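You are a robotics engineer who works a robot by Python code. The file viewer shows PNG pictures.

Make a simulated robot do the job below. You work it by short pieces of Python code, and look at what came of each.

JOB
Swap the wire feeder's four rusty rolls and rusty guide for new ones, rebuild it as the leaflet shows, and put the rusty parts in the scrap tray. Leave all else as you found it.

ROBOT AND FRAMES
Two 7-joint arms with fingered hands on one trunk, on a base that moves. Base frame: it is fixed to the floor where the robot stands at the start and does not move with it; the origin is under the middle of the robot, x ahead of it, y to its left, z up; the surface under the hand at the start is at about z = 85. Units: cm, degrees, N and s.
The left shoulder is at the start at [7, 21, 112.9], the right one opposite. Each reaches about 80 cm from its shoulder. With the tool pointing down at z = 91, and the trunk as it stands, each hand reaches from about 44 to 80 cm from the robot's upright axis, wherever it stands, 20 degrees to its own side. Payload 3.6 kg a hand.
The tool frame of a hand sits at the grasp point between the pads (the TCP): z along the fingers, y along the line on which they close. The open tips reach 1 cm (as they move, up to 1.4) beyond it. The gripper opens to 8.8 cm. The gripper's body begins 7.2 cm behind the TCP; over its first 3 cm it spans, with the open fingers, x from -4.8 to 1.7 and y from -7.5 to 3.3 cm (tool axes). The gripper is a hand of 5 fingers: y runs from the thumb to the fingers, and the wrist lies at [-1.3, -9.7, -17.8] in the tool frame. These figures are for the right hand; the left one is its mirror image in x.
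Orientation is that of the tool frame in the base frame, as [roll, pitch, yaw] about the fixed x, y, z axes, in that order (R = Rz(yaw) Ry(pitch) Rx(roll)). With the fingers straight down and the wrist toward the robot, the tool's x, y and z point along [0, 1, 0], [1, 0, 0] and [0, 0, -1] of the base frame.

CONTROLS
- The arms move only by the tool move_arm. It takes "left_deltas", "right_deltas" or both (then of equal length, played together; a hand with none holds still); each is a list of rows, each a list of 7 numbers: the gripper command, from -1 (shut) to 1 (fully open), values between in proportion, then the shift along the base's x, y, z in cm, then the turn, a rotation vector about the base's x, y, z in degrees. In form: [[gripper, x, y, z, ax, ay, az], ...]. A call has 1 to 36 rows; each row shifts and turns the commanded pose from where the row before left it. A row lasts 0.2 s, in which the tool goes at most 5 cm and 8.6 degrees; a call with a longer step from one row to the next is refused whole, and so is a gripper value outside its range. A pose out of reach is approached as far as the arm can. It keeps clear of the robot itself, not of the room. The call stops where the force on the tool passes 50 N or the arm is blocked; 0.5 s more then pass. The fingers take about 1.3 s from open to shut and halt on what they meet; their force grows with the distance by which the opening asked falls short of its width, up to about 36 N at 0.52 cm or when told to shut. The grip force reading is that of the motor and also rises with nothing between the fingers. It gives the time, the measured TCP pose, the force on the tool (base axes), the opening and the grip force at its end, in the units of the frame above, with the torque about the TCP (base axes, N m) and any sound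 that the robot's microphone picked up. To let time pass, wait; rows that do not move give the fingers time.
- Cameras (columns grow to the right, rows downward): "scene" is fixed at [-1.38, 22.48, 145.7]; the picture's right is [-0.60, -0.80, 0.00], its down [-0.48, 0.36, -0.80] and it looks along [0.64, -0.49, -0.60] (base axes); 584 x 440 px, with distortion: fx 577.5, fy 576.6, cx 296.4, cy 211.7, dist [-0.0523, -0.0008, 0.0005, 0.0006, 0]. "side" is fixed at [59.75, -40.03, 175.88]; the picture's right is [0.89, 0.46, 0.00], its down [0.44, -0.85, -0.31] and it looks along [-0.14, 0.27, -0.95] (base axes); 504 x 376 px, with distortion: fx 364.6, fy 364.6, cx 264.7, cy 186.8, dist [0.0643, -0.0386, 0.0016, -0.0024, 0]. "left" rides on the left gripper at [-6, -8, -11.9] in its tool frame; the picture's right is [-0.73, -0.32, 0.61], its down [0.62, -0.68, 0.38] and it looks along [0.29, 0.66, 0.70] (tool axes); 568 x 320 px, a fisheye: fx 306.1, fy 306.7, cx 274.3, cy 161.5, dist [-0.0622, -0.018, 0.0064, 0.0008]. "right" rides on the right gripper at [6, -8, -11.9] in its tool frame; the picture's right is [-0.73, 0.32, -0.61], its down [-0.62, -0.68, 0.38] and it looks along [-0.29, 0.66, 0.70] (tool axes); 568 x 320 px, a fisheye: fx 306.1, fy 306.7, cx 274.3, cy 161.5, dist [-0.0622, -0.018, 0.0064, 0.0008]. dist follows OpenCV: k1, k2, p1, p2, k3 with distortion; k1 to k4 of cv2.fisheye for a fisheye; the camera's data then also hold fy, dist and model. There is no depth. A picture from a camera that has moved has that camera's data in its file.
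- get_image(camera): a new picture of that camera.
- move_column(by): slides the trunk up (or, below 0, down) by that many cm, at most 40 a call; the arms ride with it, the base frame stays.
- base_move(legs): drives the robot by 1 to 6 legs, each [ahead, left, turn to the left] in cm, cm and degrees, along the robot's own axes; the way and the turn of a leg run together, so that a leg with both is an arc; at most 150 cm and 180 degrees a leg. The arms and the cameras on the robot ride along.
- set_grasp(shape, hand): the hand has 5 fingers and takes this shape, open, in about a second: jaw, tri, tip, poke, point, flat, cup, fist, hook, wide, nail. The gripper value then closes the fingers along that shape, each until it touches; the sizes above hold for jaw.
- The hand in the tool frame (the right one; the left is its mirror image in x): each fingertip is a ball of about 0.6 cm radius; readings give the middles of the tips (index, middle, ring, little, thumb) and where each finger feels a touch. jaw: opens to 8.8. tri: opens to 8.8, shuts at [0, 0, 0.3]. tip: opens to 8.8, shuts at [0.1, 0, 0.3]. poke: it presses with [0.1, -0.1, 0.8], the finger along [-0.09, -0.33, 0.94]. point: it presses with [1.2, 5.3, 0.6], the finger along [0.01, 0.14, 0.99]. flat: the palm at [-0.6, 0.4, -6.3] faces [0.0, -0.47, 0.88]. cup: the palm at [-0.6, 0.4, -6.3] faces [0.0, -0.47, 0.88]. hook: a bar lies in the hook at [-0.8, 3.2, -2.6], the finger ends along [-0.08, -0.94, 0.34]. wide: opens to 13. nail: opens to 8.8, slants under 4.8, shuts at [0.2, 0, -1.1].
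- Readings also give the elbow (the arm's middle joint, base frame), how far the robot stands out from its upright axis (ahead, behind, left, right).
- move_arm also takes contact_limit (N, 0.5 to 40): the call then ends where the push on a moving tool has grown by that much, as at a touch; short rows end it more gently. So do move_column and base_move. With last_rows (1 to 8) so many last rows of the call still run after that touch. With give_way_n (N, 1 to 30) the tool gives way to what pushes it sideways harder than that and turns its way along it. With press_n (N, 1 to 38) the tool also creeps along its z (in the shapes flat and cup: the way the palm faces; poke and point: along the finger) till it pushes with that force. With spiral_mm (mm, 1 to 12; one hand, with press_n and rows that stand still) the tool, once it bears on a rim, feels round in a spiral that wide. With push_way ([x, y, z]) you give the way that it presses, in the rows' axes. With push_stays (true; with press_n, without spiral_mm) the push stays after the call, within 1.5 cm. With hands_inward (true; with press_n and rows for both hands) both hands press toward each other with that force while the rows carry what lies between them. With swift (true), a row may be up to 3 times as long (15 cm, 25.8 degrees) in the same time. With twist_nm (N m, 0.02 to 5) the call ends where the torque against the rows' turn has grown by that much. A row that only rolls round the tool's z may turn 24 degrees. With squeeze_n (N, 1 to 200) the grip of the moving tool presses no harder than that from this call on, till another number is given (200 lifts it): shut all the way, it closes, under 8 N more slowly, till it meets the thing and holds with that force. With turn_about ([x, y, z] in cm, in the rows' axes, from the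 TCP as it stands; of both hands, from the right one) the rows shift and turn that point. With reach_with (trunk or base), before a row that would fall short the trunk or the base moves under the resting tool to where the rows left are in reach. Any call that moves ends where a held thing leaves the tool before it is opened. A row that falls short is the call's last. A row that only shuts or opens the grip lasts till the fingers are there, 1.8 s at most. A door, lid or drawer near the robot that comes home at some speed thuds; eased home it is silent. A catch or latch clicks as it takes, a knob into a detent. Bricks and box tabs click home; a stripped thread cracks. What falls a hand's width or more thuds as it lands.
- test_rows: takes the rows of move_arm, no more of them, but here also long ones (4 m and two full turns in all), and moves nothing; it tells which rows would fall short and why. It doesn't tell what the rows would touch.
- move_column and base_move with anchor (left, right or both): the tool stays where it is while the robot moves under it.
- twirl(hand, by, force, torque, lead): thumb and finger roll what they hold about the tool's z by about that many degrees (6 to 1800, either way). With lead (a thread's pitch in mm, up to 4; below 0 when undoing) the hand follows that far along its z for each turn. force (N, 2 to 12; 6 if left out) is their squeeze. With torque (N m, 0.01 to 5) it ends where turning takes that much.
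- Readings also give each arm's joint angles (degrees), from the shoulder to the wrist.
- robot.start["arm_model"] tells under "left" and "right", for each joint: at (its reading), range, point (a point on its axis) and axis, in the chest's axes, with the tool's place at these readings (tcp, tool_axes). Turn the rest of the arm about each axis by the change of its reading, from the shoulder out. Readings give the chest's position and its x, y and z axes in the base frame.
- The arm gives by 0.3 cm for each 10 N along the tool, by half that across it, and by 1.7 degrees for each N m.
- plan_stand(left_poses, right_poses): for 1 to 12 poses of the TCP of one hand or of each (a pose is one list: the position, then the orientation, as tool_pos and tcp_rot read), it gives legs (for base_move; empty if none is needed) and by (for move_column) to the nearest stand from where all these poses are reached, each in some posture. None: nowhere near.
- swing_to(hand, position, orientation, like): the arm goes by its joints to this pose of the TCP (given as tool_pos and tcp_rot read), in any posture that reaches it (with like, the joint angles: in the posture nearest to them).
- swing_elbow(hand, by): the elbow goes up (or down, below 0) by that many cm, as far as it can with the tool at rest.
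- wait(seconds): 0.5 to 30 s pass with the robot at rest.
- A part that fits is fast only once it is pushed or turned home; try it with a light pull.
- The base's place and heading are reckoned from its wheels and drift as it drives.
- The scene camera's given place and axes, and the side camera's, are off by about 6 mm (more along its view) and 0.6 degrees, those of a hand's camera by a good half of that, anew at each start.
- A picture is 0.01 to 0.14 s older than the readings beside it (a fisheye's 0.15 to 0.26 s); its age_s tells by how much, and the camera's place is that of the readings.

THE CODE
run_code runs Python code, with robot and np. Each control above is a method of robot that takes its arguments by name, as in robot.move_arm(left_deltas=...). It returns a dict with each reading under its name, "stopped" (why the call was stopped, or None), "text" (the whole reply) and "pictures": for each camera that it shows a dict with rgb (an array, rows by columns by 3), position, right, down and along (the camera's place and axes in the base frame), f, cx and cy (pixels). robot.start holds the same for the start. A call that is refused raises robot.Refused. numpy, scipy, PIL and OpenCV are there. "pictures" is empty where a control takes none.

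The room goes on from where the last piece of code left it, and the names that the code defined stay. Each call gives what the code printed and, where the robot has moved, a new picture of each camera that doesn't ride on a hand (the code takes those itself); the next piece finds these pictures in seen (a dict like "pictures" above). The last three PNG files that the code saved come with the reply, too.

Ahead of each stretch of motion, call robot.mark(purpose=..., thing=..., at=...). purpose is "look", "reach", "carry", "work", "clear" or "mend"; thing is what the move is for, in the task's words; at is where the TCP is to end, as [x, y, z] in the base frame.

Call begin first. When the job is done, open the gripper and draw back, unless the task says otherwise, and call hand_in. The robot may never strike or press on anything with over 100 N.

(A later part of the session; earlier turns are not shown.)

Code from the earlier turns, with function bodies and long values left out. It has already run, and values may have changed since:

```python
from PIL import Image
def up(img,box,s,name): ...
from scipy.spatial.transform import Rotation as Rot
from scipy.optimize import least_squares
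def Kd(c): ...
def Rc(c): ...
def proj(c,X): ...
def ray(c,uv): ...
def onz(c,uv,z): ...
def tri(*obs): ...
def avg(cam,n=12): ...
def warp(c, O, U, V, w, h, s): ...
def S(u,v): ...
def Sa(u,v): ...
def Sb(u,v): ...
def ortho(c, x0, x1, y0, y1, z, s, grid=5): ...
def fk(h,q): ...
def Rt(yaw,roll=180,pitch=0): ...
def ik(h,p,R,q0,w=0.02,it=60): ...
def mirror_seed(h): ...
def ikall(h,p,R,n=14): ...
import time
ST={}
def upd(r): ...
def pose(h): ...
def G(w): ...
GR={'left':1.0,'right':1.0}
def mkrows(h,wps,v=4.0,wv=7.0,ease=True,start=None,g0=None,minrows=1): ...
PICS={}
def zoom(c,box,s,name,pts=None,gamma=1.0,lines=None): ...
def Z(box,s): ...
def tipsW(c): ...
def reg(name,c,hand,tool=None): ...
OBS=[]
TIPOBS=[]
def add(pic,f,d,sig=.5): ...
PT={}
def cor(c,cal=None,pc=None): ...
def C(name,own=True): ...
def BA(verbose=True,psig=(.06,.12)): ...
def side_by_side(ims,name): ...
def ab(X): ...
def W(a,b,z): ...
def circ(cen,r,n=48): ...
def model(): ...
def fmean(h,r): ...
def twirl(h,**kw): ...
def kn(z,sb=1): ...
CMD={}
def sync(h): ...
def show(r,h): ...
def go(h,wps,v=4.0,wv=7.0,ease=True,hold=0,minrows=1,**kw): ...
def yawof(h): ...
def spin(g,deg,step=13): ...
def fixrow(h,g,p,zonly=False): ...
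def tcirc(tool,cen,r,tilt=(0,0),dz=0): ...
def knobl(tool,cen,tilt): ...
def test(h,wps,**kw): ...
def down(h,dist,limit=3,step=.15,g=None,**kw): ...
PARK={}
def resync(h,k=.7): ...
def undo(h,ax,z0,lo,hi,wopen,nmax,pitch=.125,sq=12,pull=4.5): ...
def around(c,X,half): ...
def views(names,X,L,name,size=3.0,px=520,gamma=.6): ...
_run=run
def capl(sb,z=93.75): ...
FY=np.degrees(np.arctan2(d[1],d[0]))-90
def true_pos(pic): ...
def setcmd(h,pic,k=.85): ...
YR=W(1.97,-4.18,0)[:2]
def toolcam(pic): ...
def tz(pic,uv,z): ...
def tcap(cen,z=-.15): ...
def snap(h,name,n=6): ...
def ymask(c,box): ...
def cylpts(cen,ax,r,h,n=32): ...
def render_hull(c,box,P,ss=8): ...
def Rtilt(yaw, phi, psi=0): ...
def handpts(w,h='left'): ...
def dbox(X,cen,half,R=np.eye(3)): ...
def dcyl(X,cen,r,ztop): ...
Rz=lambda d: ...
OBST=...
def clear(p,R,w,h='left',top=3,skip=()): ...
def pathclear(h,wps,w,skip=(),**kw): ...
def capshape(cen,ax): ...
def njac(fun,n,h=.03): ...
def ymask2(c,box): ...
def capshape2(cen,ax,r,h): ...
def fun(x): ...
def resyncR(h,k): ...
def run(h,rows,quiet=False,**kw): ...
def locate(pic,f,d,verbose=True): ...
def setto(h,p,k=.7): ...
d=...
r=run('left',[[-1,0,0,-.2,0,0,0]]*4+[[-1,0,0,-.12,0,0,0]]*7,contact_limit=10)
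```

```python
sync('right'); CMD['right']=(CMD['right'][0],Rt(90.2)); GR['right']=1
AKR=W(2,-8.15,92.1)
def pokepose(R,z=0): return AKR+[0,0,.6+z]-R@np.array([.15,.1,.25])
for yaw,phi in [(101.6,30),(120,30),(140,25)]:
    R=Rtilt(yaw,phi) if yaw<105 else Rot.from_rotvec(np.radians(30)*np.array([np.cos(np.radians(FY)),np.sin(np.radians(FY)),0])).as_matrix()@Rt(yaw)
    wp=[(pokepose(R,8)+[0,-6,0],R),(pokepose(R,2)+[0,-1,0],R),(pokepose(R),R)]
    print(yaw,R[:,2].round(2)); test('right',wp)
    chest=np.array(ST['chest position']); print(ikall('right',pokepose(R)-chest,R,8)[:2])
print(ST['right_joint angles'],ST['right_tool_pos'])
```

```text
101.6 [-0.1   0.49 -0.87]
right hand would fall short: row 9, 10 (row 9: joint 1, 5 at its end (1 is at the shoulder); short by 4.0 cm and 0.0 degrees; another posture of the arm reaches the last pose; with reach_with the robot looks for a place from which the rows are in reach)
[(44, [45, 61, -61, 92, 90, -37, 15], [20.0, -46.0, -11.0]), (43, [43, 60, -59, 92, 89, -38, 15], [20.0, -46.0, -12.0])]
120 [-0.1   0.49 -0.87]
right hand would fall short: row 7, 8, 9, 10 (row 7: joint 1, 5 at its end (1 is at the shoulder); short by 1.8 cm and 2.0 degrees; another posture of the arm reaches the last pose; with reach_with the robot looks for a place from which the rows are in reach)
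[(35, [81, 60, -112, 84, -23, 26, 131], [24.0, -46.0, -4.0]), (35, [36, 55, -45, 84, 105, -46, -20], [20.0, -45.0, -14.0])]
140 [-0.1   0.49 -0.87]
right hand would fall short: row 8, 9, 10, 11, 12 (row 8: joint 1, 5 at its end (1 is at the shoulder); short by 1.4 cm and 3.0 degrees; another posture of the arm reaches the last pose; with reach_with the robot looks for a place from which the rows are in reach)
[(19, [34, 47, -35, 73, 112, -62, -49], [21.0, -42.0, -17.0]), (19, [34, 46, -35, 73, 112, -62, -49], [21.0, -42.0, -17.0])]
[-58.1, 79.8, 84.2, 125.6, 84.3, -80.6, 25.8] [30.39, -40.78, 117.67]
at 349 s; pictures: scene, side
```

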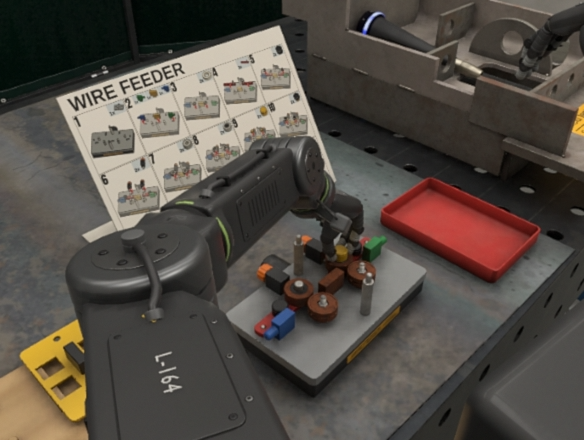

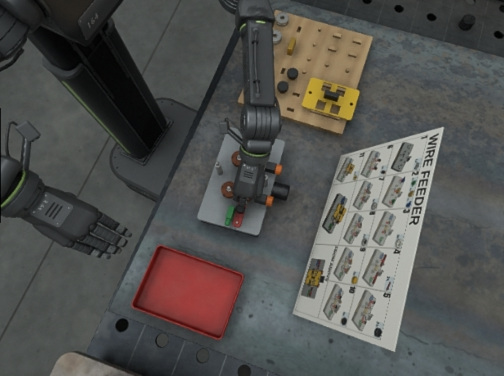

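```python
RPK=Rtilt(101.6,30)
pre=pokepose(RPK,9)+[0,-7,0]
chest=np.array(ST['chest position'])
q1,err,mg,pts=ik('right',pre-chest,RPK,[45,65,-60,100,90,-40,15]); print(pre.round(1),q1.round(0),err,mg)
q0=np.array(ST['right_joint angles'])
for t in np.linspace(0,1,9):
    x,Rx,pts,_=fk('right',q0+(q1-q0)*t); print((x+chest).round(0),'z',Rx[:,2].round(1),'elbow',(pts[3]+chest).round(0),'wrist',(pts[5]+chest).round(0))
print(Rot.from_matrix(RPK).as_euler('xyz',degrees=True))
```

```text
[ 44.8 -30.8 101.8] [ 47.  68. -50.  92. 101. -50.   7.] 3.918080367737802e-14 31.061968110219766
[ 30. -41. 118.] z [ 0. -0. -1.] elbow [ -4. -52. 123.] wrist [ 20. -42. 136.]
[ 31. -41. 116.] z [-0.   0.1 -1. ] elbow [ -4. -52. 122.] wrist [ 22. -44. 133.]
[ 33. -40. 113.] z [-0.   0.2 -1. ] elbow [ -3. -52. 120.] wrist [ 24. -46. 131.]
[ 35. -39. 111.] z [-0.   0.3 -0.9] elbow [ -2. -51. 118.] wrist [ 26. -47. 128.]
[ 37. -38. 109.] z [-0.   0.4 -0.9] elbow [ -0. -51. 117.] wrist [ 28. -47. 125.]
[ 39. -36. 107.] z [-0.1  0.5 -0.9] elbow [  2. -50. 116.] wrist [ 30. -46. 122.]
[ 41. -34. 105.] z [-0.1  0.5 -0.9] elbow [  4. -50. 116.] wrist [ 33. -45. 120.]
[ 43. -32. 103.] z [-0.1  0.5 -0.9] elbow [  6. -49. 116.] wrist [ 35. -44. 118.]
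[ 45. -31. 102.] z [-0.1  0.5 -0.9] elbow [  9. -49. 117.] wrist [ 37. -43. 117.]
[180.  -30.  101.6]
at 349 s; pictures: none, as the robot has not moved
```

```python
robot.mark(purpose='mend',thing='black cap of the right arm, press it home and hold it',at=pokepose(RPK).round(1).tolist())
r=upd(robot.set_grasp(shape='poke',hand='right')); print(r['right_fingertips'])
r=upd(robot.swing_to(hand='right',position=pre.tolist(),orientation=[180,-30,101.6],like=[50,66,-55,92,98,-48,9])); show(r,'right'); show(r,'left')
CMD['right']=(pre.copy(),RPK.copy())
snap('right','R12'); zoom(C('R12'),(0,0,568,320),2.5,'a.png',gamma=.7,pts=[PT[k] for k in ['studL','studR','pinN','pinF','Gfi','Gni','gRn','gRf','apR','akR']]+list(tipsW(PICS['R12'])[:1]))
test('right',[(pokepose(RPK,3)+[0,-1.8,0],RPK),(pokepose(RPK,1.0),RPK),(pokepose(RPK,-.5),RPK)])
```

```text
[[0.08, 0.64, 0.41], [-0.66, -0.33, -3.79], [-2.1, -0.42, -4.47], [-3.21, -0.75, -4.83], [0.91, 0.16, -3.21]]
t 354.5 stop None pos [45.0, -30.8, 101.81] rot [-179.7, -30.1, 101.4] F [-0.6, 1.0, 0.6] T [-0.03, -0.04, -0.01] w 0.01 ff 0.0 q [48, 69, -50, 93, 101, -50, 8]
t 354.5 stop None pos [44.14, -19.73, 93.42] rot [179.9, -0.1, 11.7] F [2.1, -0.5, 4.0] T [-0.02, -0.02, 0.02] w 1.51 ff 13.9 q [75, -8, -93, 52, 94, -45, -25]
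every row is in reach
at 355 s; pictures: scene, side, a.png
```

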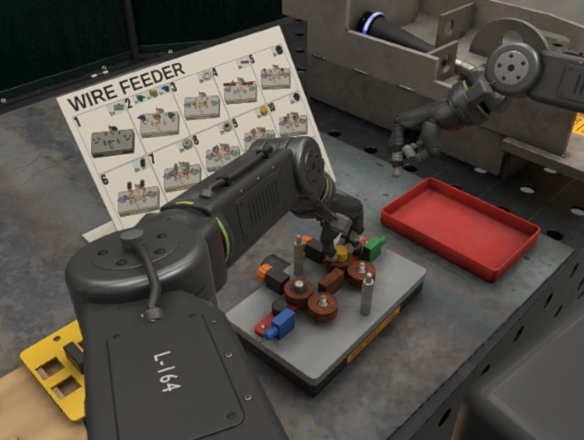

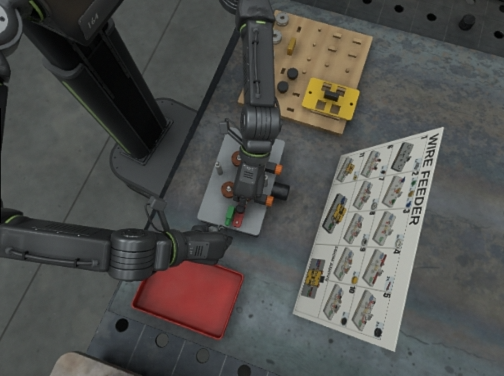

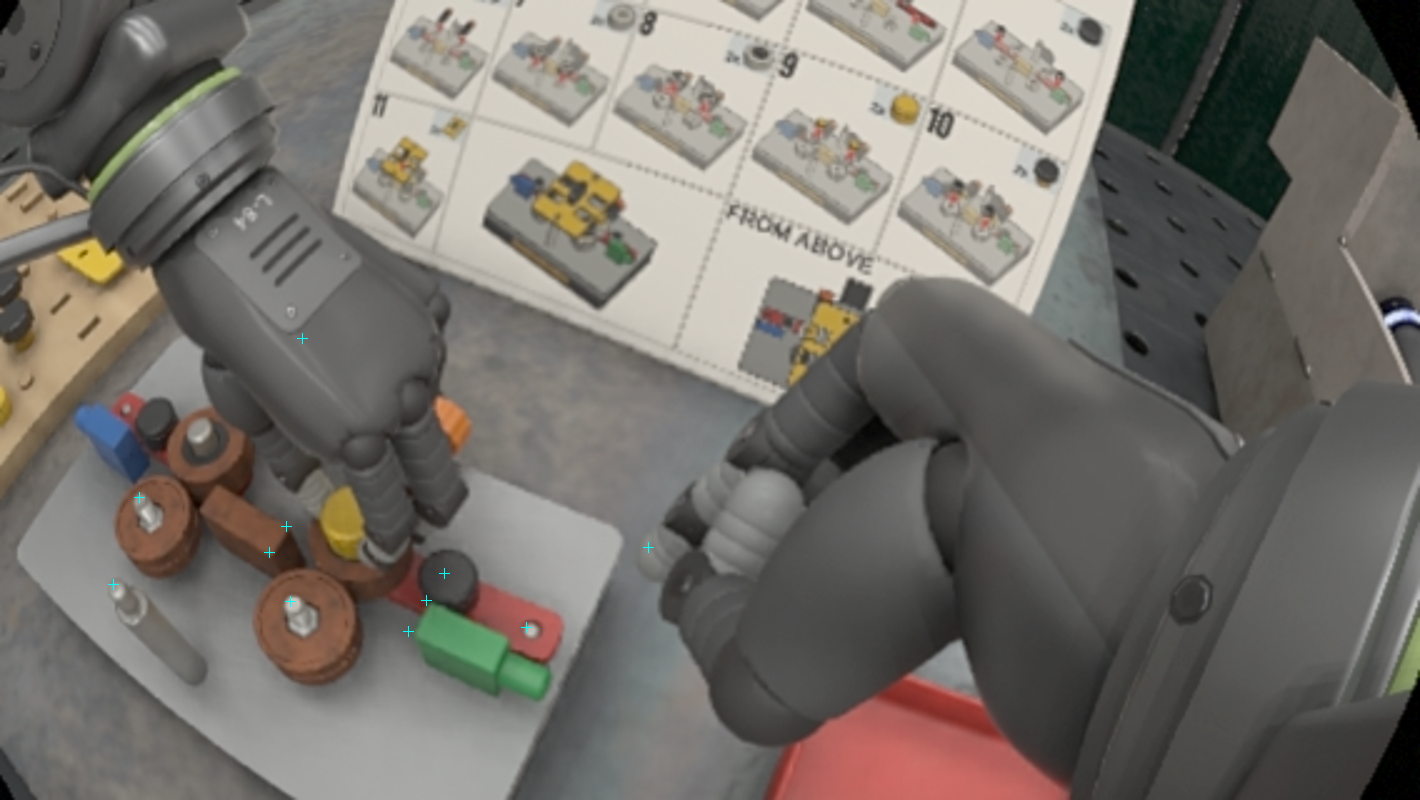

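```python
zoom(C('R12'),(20,140,300,300),5.5,'a.png',gamma=.7)
PICS['R1']['tips']=[[0.49, 4.88, 0.16], [-0.96, 5.03, 0.31], [-2.31, 4.99, -0.01], [-3.58, 4.8, -1.56], [-0.06, -5.04, 0.1]]
zoom(C('R1'),(200,120,360,320),6,'b.png',gamma=.6,pts=tipsW(PICS['R1']))
```

```text
at 355 s; pictures: a.png, b.png
```

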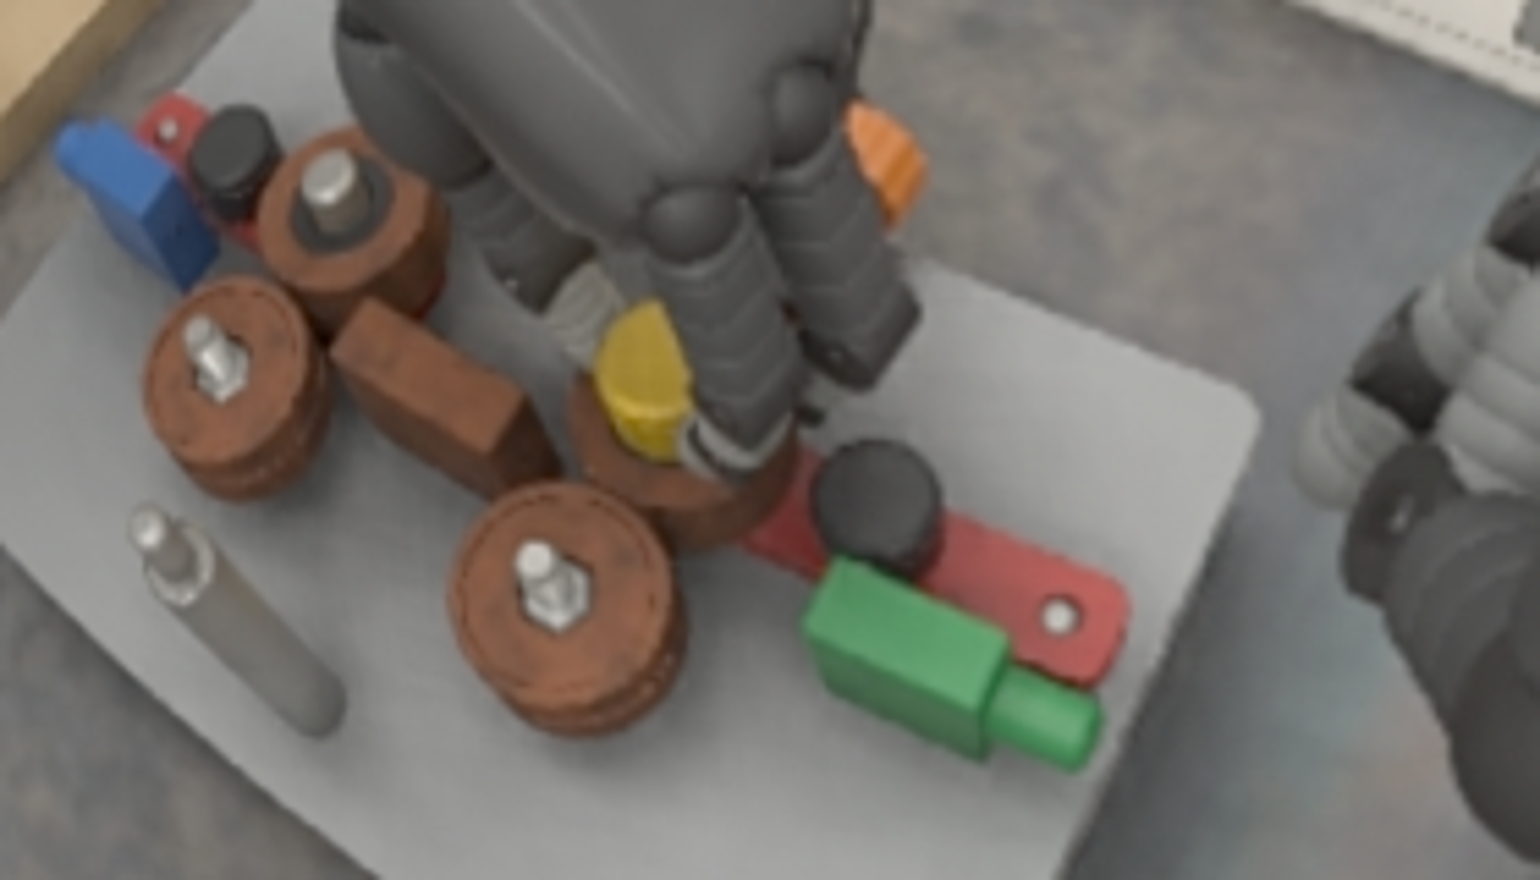

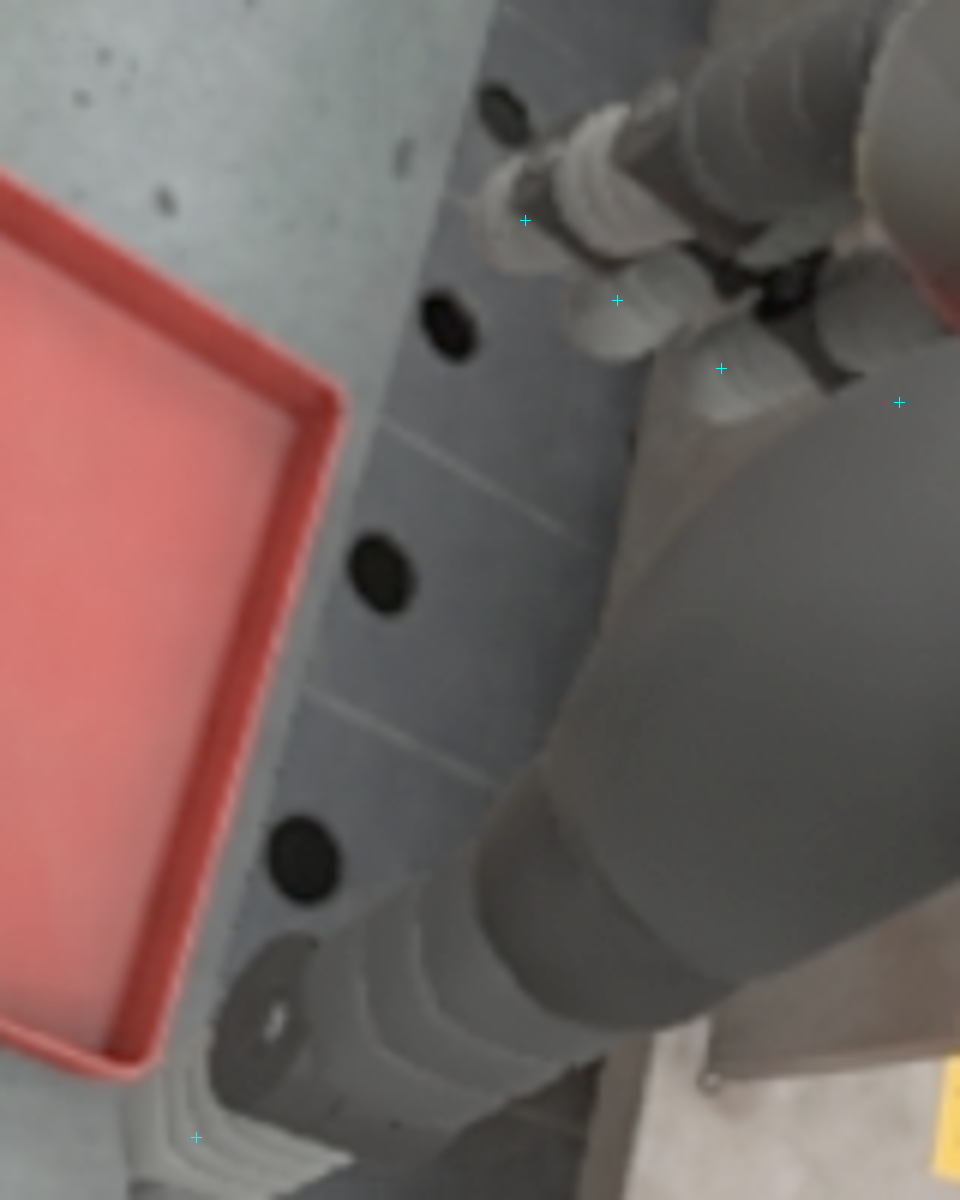

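```python
d=dict(studL=(200,330),studR=(536,556),pinN=(147,524),apR=(1060,617),apL=(168,128),akL=(229,141),gLf=(369,294),gLn=(329,354),gRf=(527,392),gRn=(488,457),Gfi=(838,558),Gni=(803,628),axL=(328,174))
add('R12',Z((20,140),5.5),d); add('R12',Z((0,0),2.5),dict(lBL=(333,213)),.8)
add('s6',Z((275,225),10),dict(axL=(240,586),studL=(484,715),studR=(873,387),yR=(640,247),pinF=(238,113),pinN=(943,495)))
add('L7',Z((0,0),2.5),dict(axL=(649,333),studL=(737,246),studR=(662,140),pinN=(716,53),apL=(773,521),akL=(711,428),yR=(585,200)),.7)
TIPOBS.append(('R12',tipsW(PICS['R12'])[0],np.array(Z((20,140),5.5)(1352,452)),1.5))
for i,uv in [(0,(525,222)),(1,(616,312)),(2,(733,378)),(4,(205,1140))]: TIPOBS.append(('R1',tipsW(PICS['R1'])[i],np.array(Z((200,120),6)(*uv)),1.5))
OBS[:]=[o for o in OBS if o[0]!='L_yL97' or True]
t0=time.time(); BA(psig=(.1,.2)); print(time.time()-t0)
FC=(PT['pinN']+PT['pinF'])/2; d_=PT['apL']-PT['apR']; FY=np.degrees(np.arctan2(d_[1],d_[0]))-90; print(FC,FY)
for k in ['studL','studR','axL','yL','yR','gLf','gRn','akL','akR']: print(k,PT[k].round(2),ab(PT[k])[0])
```

```text
left [ 0.12  0.27  0.09 -0.12  0.07  0.16]
right [-0.   -0.47 -0.59  0.32 -0.09 -0.16]
scene [-0.1   0.1   0.13 -0.33 -0.19  0.29]
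side [-0.13 -0.2  -0.03  0.11 -0.19 -0.12]
L1 rms 0.27 worst FLfr 0.6 [-0.08 -0.01 -0.01  0.01  0.14 -0.01]
L7 rms 0.77 worst studR 1.6 [ 0.06 -0.09  0.1  -0.14 -0.03  0.01]
L_cov105 rms 0.40 worst akR 0.7 [ 0.02 -0.03 -0.08  0.1   0.01  0.13]
L_cov98 rms 0.43 worst NRfr 1.0 [ 0.07 -0.11  0.05 -0.11 -0.06 -0.09]
L_k100 rms 0.62 worst akR 1.4 [-0.01  0.08  0.    0.02  0.14 -0.09]
L_kR99 rms 0.60 worst gLn 1.1 [ 0.02 -0.04 -0.08 -0.13  0.05  0.06]
L_koff rms 0.56 worst gRn 1.0 [-0.24 -0.09 -0.09  0.01  0.06  0.05]
L_koffR rms 0.66 worst studL 1.2 [-0.02  0.02  0.03 -0.01 -0.14 -0.01]
L_parkA1 rms 0.26 worst peg1 0.3 [-0.    0.07 -0.06 -0.02  0.1   0.01]
L_parkB rms 0.31 worst lTL 0.5 [ 0.02  0.15  0.03  0.1  -0.19 -0.03]
L_rail rms 0.22 worst lBR 0.4 [ 0.01 -0.23  0.05  0.09  0.14  0.14]
L_yL97 rms 0.48 worst gRn 1.0 [ 0.03  0.23  0.09 -0.   -0.02  0.1 ]
L_yR98 rms 0.38 worst Gni 0.9 [ 0.08 -0.01 -0.06 -0.01 -0.05 -0.07]
R1 rms 0.40 worst lBL 0.8 [-0.06 -0.03  0.07  0.09  0.02 -0.02]
R12 rms 0.78 worst lBL 2.5 [ 0.02  0.13 -0.06 -0.19  0.12  0.  ]
R2 rms 0.35 worst Gni 0.7 [-0.03 -0.03  0.01  0.07  0.   -0.08]
R3 rms 0.45 worst gRn 0.9 [ 0.03  0.01  0.   -0.04 -0.07  0.04]
s3a rms 0.71 worst yL 0.9 
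s6 rms 0.30 worst yR 0.6 
scene rms 0.50 worst NRfr 0.9 
scene2 rms 0.38 worst gRn 0.8 
side rms 0.37 worst lBR 0.8 
side3 rms 0.30 worst akR 0.7 
tips [[0.4, -1.5], [-0.5, -0.8], [-1.4, 1.2], [1.5, 0.7], [1.7, -2.2], [-4.8, -1.4], [1.6, 0.7], [1.7, -0.8], [-0.5, -0.5], [0.6, 1.4]]
10.905014038085938
[ 41.2446005  -15.93311626  96.72878797] 11.590166115913874
studL [ 38.45 -12.23  93.53] [-1.99  4.19 93.53]
studR [ 40.11 -20.43  93.53] [-2.02 -4.18 93.53]
axL [ 42.41 -11.41  93.26] [ 2.05  4.19 93.26]
yL [ 42.41 -11.44  93.71] [ 2.05  4.17 93.71]
yR [ 43.97 -19.61  93.78] [ 1.93 -4.15 93.78]
gLf [ 41.46 -13.88  92.78] [ 0.62  1.97 92.78]
gRn [ 40.98 -18.    92.77] [-0.67 -1.98 92.77]
akL [41.59 -7.74 92.14] [ 1.98  7.96 92.14]
akR [ 44.84 -23.33  92.13] [ 2.04 -7.97 92.13]
at 355 s; pictures: none, as the robot has not moved
```

```python
print(ST['right_fingertips'][0])
TIPOBS[:]=[t for t in TIPOBS if t[0]!='R12']
RPK=Rtilt(101.6,35); AKR=W(2,-8.1,92.15)
def pokepose(R,z=0): return AKR+[0,0,.6+z]-R@np.array([.1,.45,.35])
wp=[(pokepose(RPK,3.5)+[.4,-2.2,0],RPK),(pokepose(RPK,1.0)+[0,-.1,0],RPK,None,1.5)]
test('right',wp)
r=go('right',wp,v=3); show(r,'left'); print(r['right_fingertips'][0])
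snap('right','R13'); snap('scene','s13'); snap('side','d13'); snap('left','L13')
tp=tipsW(PICS['R13'])[0]; L=[circ(PT['akR'],1.05),np.array([tp,[tp[0],tp[1],92.15]])]; print(tp.round(2),ab(tp))
views(['R13','s13','d13'],AKR+[0,0,1.5],L,'a.png',size=5.5); views(['L13'],AKR+[0,0,1.5],L,'b.png',size=5.5,px=700)
```

```text
[0.28, -0.03, 0.33]
every row is in reach
t 356.4 stop None pos [44.33, -23.97, 94.16] rot [-179.9, -35.0, 101.8] F [-0.3, -0.5, -0.4] T [0.0, -0.03, 0.03] w 0.01 ff 0.1 q [40, 62, -54, 93, 96, -39, 11]
t 356.4 stop None pos [44.13, -19.73, 93.42] rot [179.9, -0.1, 11.7] F [0.4, 0.7, 2.7] T [-0.04, -0.03, 0.03] w 1.5 ff 14.4 q [75, -8, -93, 52, 94, -45, -25]
[0.28, -0.03, 0.33]
[ 44.21 -23.57  94.05] [[ 1.38 -8.07 94.05]]
at 356 s; pictures: scene, side, a.png, b.png
```

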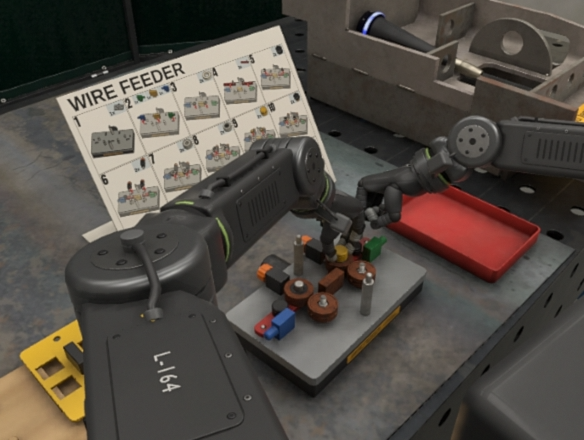

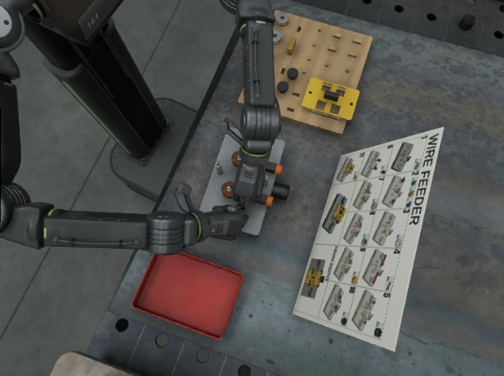

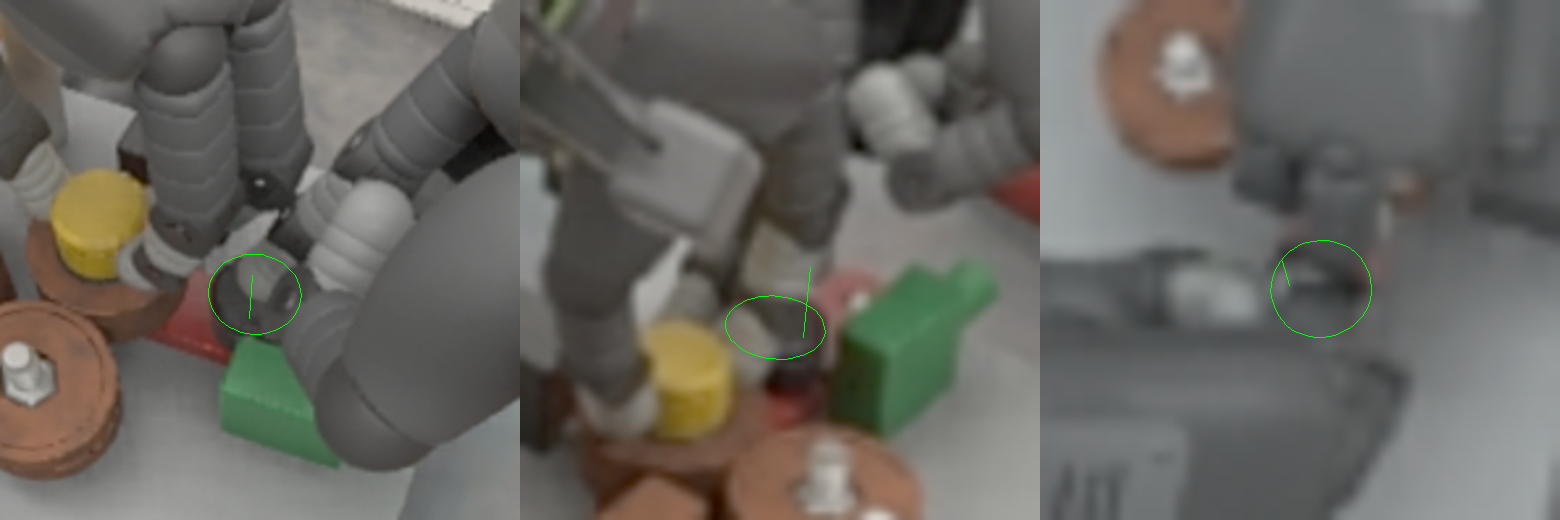

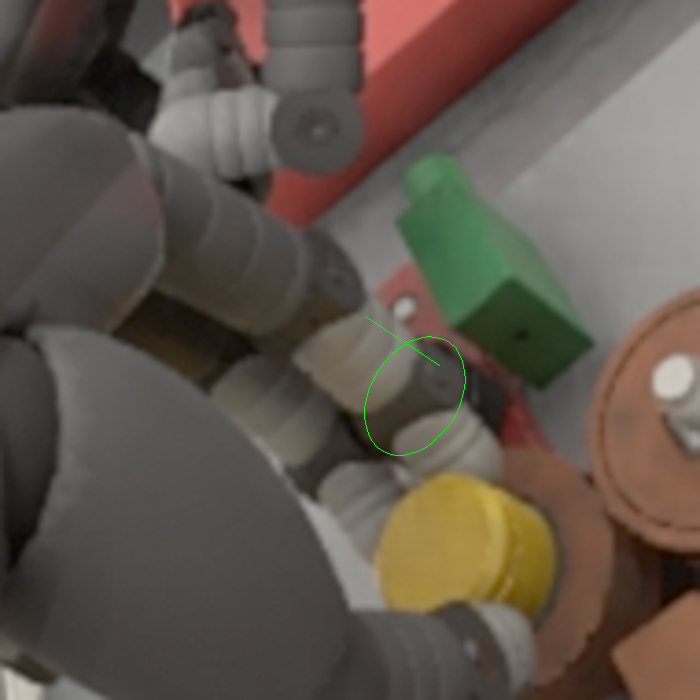

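```python
def pokepose(R,z=0): return AKR+[0,0,.6+z]-R@np.array([.28,-.03,.33])
resync('right',.6)
r=go('right',[(pokepose(RPK,.8),RPK),(pokepose(RPK,.3),RPK)],v=.7,ease=False,contact_limit=4)
r=run('right',[[1,0,0,0,0,0,0]]*8,press_n=25,push_way=[0,0,-1],push_stays=True); show(r,'left'); print(r['right_fingertips'][0],r.get('right_touch'))
snap('right','R14'); snap('scene','s14'); snap('left','L14')
tp=tipsW(PICS['R14'])[0]; L=[circ(PT['akR'],1.05)]; print(tp.round(2),ab(tp))
views(['R14','s14','L14'],AKR+[0,0,1],L,'a.png',size=5)
```

```text
t 357.4 stop None pos [44.9, -23.71, 93.22] rot [-179.9, -35.0, 101.8] F [0.2, 0.5, 1.8] T [0.0, 0.03, 0.01] w 0.01 ff 0.0 q [40, 60, -54, 90, 96, -39, 9]
t 359.5 stop None pos [45.37, -23.86, 92.92] rot [179.1, -35.2, 102.1] F [3.81, 0.35, 19.34] T [0.05, -0.06, -0.03] w 0.01 ff 0.0 q [40, 59, -53, 89, 97, -38, 7]
  >> ['heard: snap']
t 359.5 stop None pos [44.08, -19.68, 93.44] rot [179.8, -0.2, 11.7] F [2.19, -1.18, 2.92] T [-0.03, -0.02, 0.0] w 1.5 ff 14.1 q [75, -8, -93, 51, 94, -45, -25]
[0.18, -0.07, 0.04] [[-0.14, -0.06, 0.71], None, None, None, None]
[ 45.27 -23.71  92.99] [[ 2.38 -8.42 92.99]]
at 360 s; pictures: scene, side, a.png
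```

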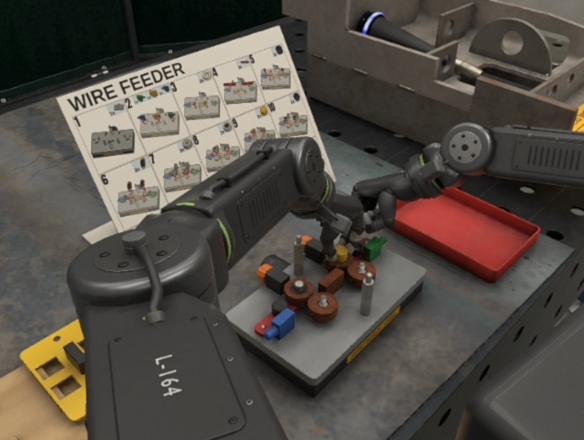

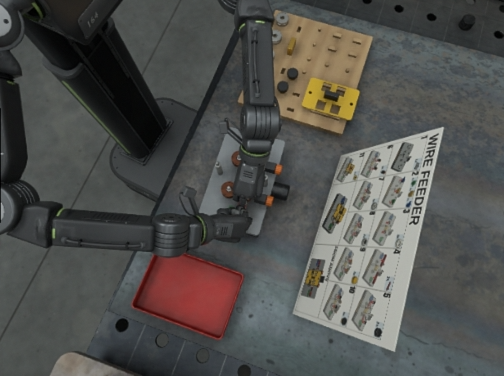

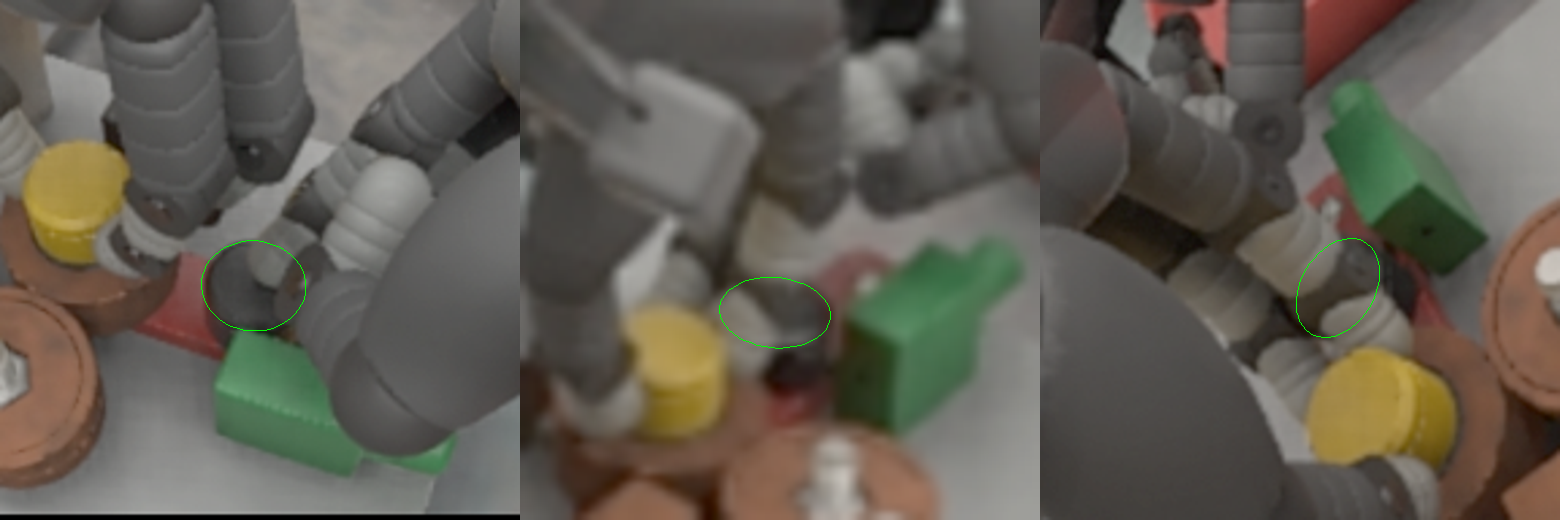

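```python
robot.mark(purpose='work',thing='right yellow cap, pull it off while the arm is held down',at=[*YR.round(1),95])
r=run('left',[[-1,0,0,.2,0,0,0]]*8,contact_limit=20,squeeze_n=15); print(r['left_fingertips'],r.get('left_touch')); show(r,'right')
snap('right','R15'); snap('scene','s15'); snap('left','L15')
views(['R15','s15','L15'],W(2,-6.5,93),None,'a.png',size=5.5)
```

```text
t 361.8 stop None pos [44.04, -19.65, 94.86] rot [-180.0, -0.1, 11.7] F [0.2, 0.5, -0.2] T [0.0, 0.01, 0.0] w 1.41 ff 15.0 q [76, -8, -93, 53, 93, -46, -23]
  >> ['heard: pop']
[[-0.74, 1.37, 0.29], [0.68, 1.13, 0.34], [2.11, -0.35, -5.47], [3.09, -0.45, -6.02], [-0.01, -1.42, 0.22]] [[-0.6, 0.99, 0.32], [0.51, 0.94, 0.4], None, None, [-0.07, -1.12, 0.18]]
t 361.8 stop None pos [45.49, -23.72, 92.77] rot [179.1, -35.2, 102.0] F [10.1, 0.5, 22.3] T [0.06, 0.03, -0.03] w 0.01 ff 0.0 q [40, 58, -53, 89, 97, -38, 7]
at 362 s; pictures: scene, side, a.png
```

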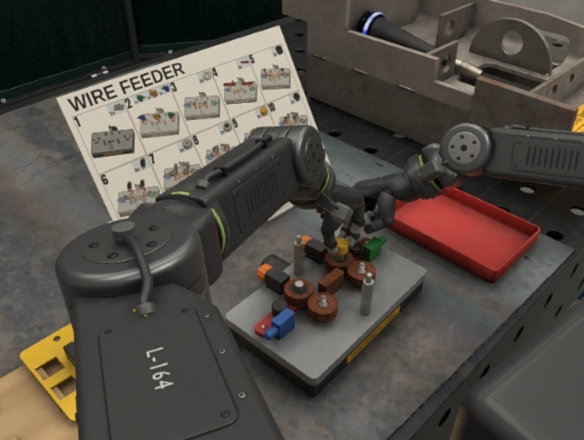

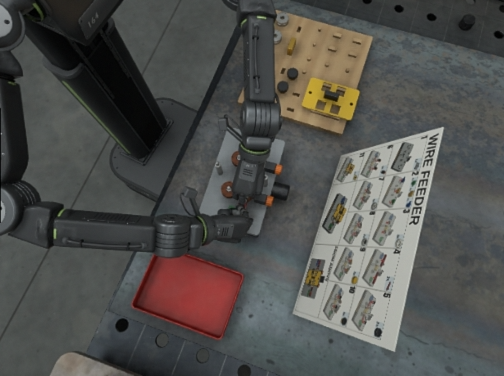

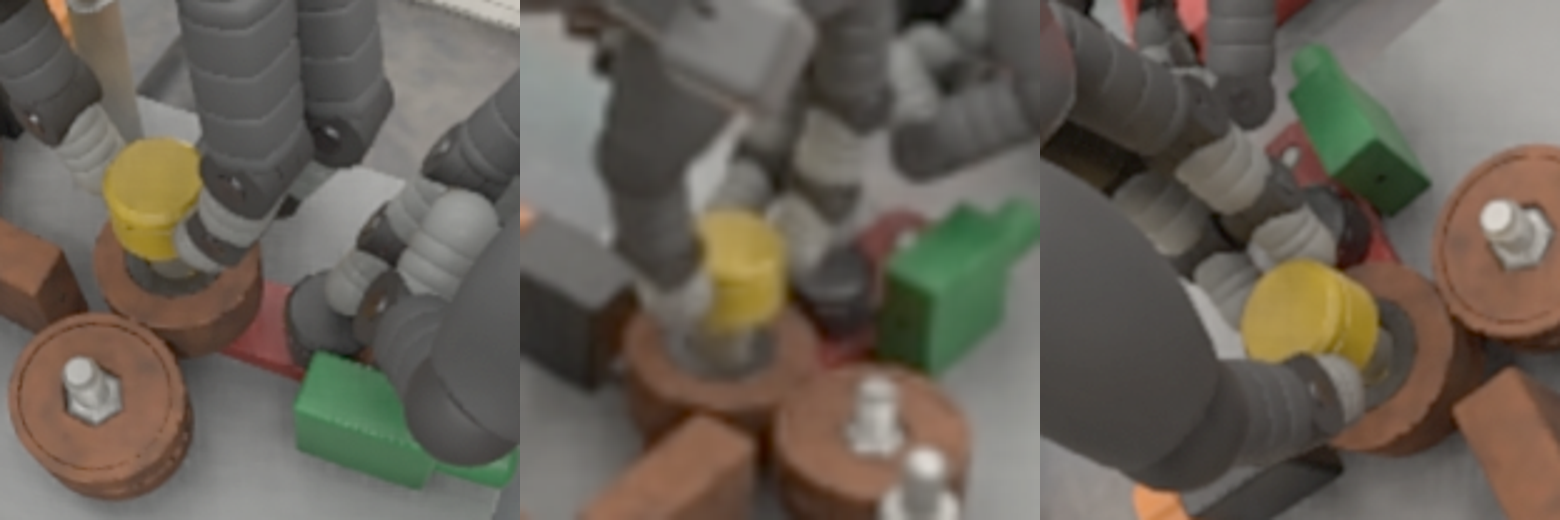

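```python
def run2(lrows,rrows,**kw):
    n=max(len(lrows),len(rrows)); lrows=lrows+[[lrows[-1][0],0,0,0,0,0,0]]*(n-len(lrows)); rrows=rrows+[[rrows[-1][0],0,0,0,0,0,0]]*(n-len(rrows))
    r=upd(robot.move_arm(left_deltas=lrows,right_deltas=rrows,**kw))
    for h,rows in (('left',lrows),('right',rrows)):
        GR[h]=rows[-1][0]; p,R=CMD[h]
        for w in rows: p=p+np.array(w[1:4]); R=Rot.from_rotvec(np.radians(w[4:7])).as_matrix()@R
        CMD[h]=(p,R)
        if r['stopped'] or np.linalg.norm(pose(h)[0]-p)>.8: sync(h)
        else: resync(h,.3); resyncR(h,.25)
        show(r,h)
    extra=[l for l in r['text'].split('\n') if not any(l.startswith(k) for k in ('clock','left_','right_','left joints allow','right joints allow','trunk','robot x','stands','chest'))]
    if extra: print('  >>',extra)
    return r
def rows_of(h,wps,**kw): return mkrows(h,wps,start=CMD[h],**kw)
OBST['capC']=lambda X:dcyl(X,[34.1,8.2],1.1,88.65)
# right hand first eases off its push
CMD['right']=(np.array([45.0,-23.7,92.3]),RPK)
robot.mark(purpose='clear',thing='black cap of the right arm',at=[45.3,-25.5,96])
r=run('right',[[1,0,0,.7,0,0,0],[1,.1,-.6,1.2,0,0,0],[1,.1,-1.2,1.2,0,0,0]])
resync('right',1); resyncR('right',.8); resync('left',.6)
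p=CMD['left'][0]; D=np.array([34.5,13.6])
lw=[(p+[0,0,2.6],None,None,1.5),([42.5,-12,98.8],Rt(12)),([36,9,94.5],Rt(10)),([*D,91.3],Rt(9)),([*D,89.1],Rt(9),None,2)]
rw=[(CMD['right'][0]+[0,-1.5,2],None,None,.7),(W(0,-4,100.5),Rtilt(101.6,12),None,2),(W(0,0,99.5),Rt(101.6),None,2)]
pathclear('left',lw,2.2,skip=['fparts']); test('left',lw+[([*D,88.0],None)]); test('right',rw+[(W(0,0,92),None)])
print(len(rows_of('left',lw)),len(rows_of('right',rw)))
```

```text
t 363.1 stop None pos [45.33, -25.6, 94.62] rot [179.9, -35.0, 101.6] F [-0.4, -0.8, 0.4] T [0.0, -0.02, -0.02] w 0.01 ff 0.1 q [40, 61, -52, 90, 99, -41, 7]
clearance [(1.0, 'board', 0, 13), (1.2, 'kA', 0, 12), (1.8, 'kA', 0, 11)] rows 14
every row is in reach
every row is in reach
14 12
at 363 s; pictures: scene, side
```

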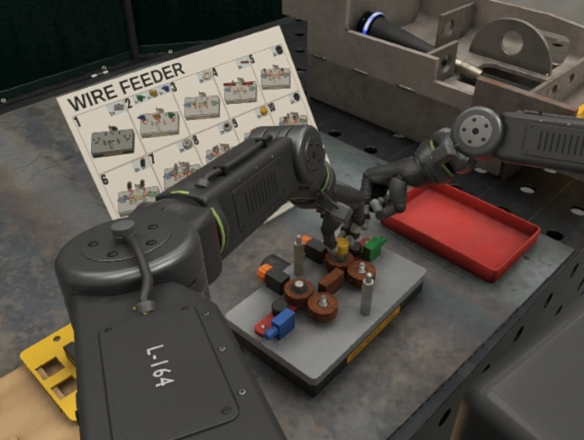

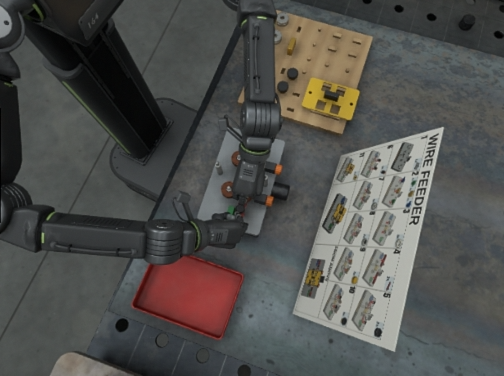

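```python
D=np.array([34.35,13.9])
lw=[(p+[0,0,2.6],None,None,1.5),([42.5,-12,98.8],Rt(12)),([36,9,94.8],Rt(10)),([*D,91.8],Rt(9)),([*D,89.1],Rt(9),None,2)]
robot.mark(purpose='carry',thing='right yellow cap, to the parts board',at=[*D,88.3])
r=run2(rows_of('left',lw),rows_of('right',rw),squeeze_n=8)
snap('left','L_parkD')
if not r['stopped']: r=down('left',1.2,3)
snap('left','L_parkD1'); zoom(C('L_parkD1'),(0,0,568,320),2.5,'a.png',gamma=.8,pts=[PT[k] for k in ['sl1','sl2','peg1','peg0','sl3','roll1']])
```

```text
t 367.4 stop None pos [34.17, 14.02, 88.99] rot [179.8, -0.2, 8.9] F [-0.8, 0.7, -0.1] T [-0.05, 0.03, -0.05] w 1.49 ff 8.0 q [69, 56, -97, 107, 95, -39, -40]
t 367.4 stop None pos [41.33, -15.79, 99.49] rot [179.9, -0.2, 101.5] F [-0.5, -0.1, 0.6] T [-0.01, -0.03, 0.0] w 0.01 ff 0.0 q [58, 52, -66, 120, 43, -74, 54]
t 369.7 stop stopped in row 8 (left hand): the force on the tool changed by as much pos [34.18, 13.88, 88.22] rot [179.7, -0.2, 8.9] F [0.3, -0.2, 0.4] T [-0.03, 0.0, 0.02] w 1.49 ff 7.9 q [68, 55, -97, 106, 94, -38, -41]
at 370 s; pictures: scene, side, a.png
```

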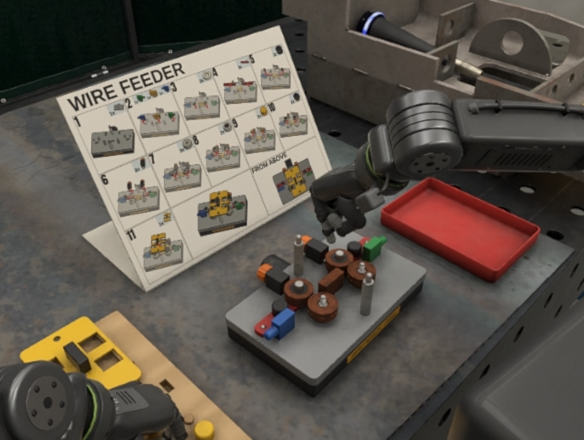

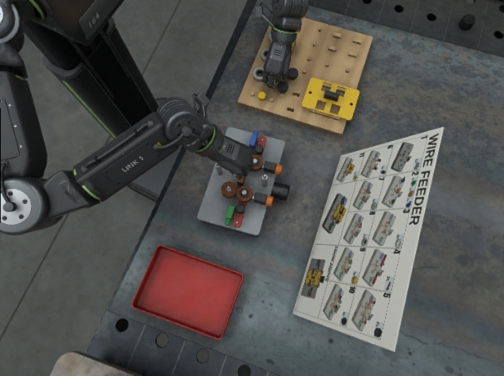

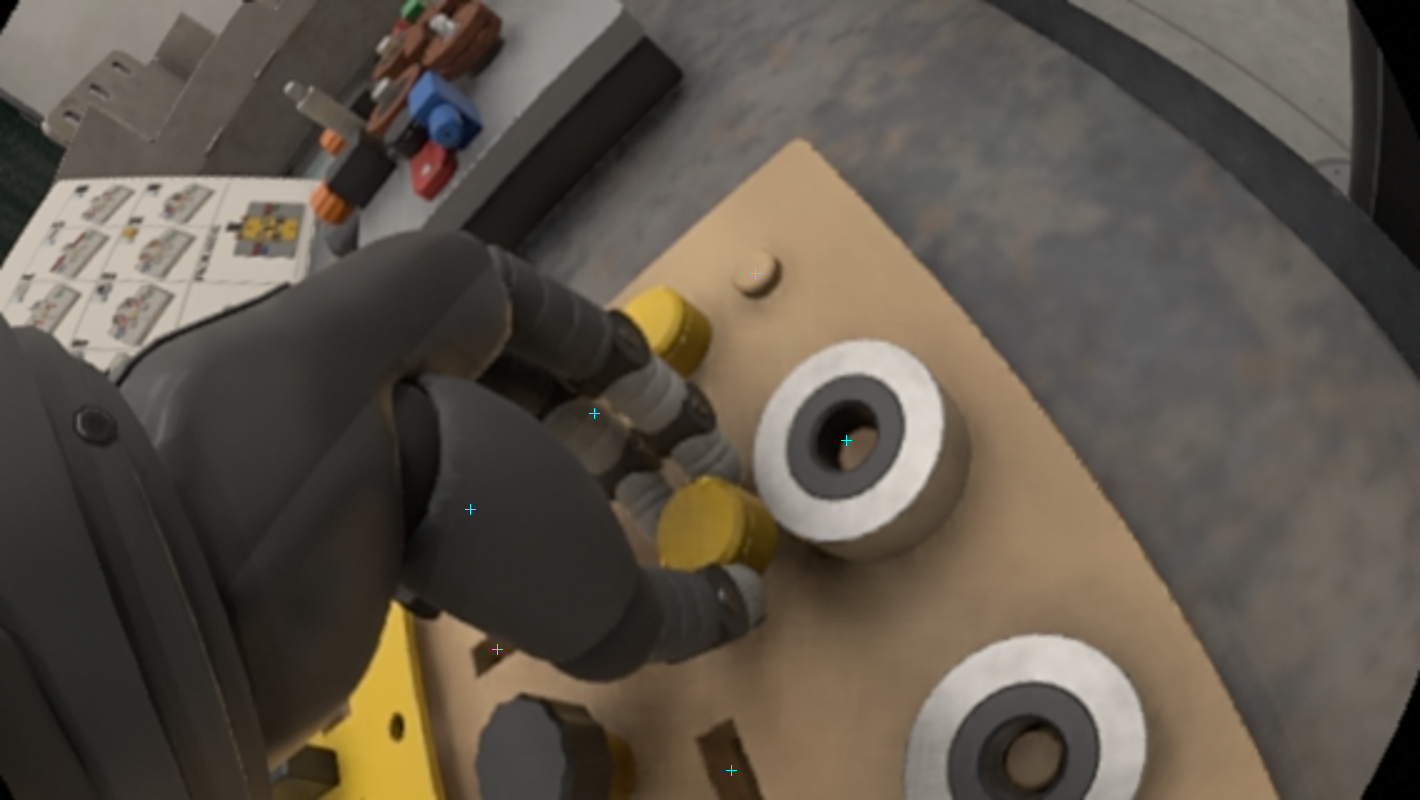

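```python
PARK['yD']=(pose('left')[0].copy(),yawof('left'))
add('L_parkD1',Z((0,0),2.5),dict(roll1=(846,435),peg0=(753,271),pinF=(292,89),roll2=(1023,756)),.7)
for phi in (0,-8,-15):
    print(phi); test('left',[([34.5,20,96],Rt(50)),([34.6,26,94],Rtilt(98,phi)),([34.6,26,89.7],None),([34.6,26,95],None),([39,-5,99],Rtilt(100,phi)),(W(0,0,97),Rtilt(101.6,phi)),(W(0,0,92.2),None)],v=4.6,wv=8)
    chest=np.array(ST['chest position']); print(ikall('left',W(0,0,92.4)-chest,Rtilt(101.6,phi),8)[:1])
snap('side','d16',10); Image.fromarray(ortho(C('side2'),28,40,20,34,90.2,60,grid=2)).save('a.png')
Image.fromarray(ortho(C('side'),24,40,10,38,88.9,45,grid=2)).save('b.png')
```

```text
0
left hand would fall short: row 22, 23, 24, 25 (row 22: the arm would meet the other arm; short by 4.0 cm and 1.0 degrees; the last pose is in reach with the trunk moved by -20.0 cm; with reach_with the robot looks for a place from which the rows are in reach)
[(5, [89, -18, -119, 69, -119, 72, -69], [35.0, 9.0, -2.0])]
-8
left hand would fall short: row 22, 23, 24, 25 (row 22: the arm would meet the other arm; short by 1.8 cm and 0.0 degrees; the last pose is in reach with the trunk moved by 5.0 cm; with reach_with the robot looks for a place from which the rows are in reach)
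[(10, [88, -13, -117, 76, 54, -69, 119], [36.0, 12.0, -2.0])]
-15
left hand would fall short: row 23, 24, 25 (row 23: the arm would meet the other arm; short by 0.7 cm and 0.0 degrees; the last pose is in reach with the trunk moved by 5.0 cm; with reach_with the robot looks for a place from which the rows are in reach)
[(14, [88, -9, -118, 81, -132, 65, -53], [37.0, 14.0, -2.0])]
at 370 s; pictures: scene, side, a.png, b.png
```

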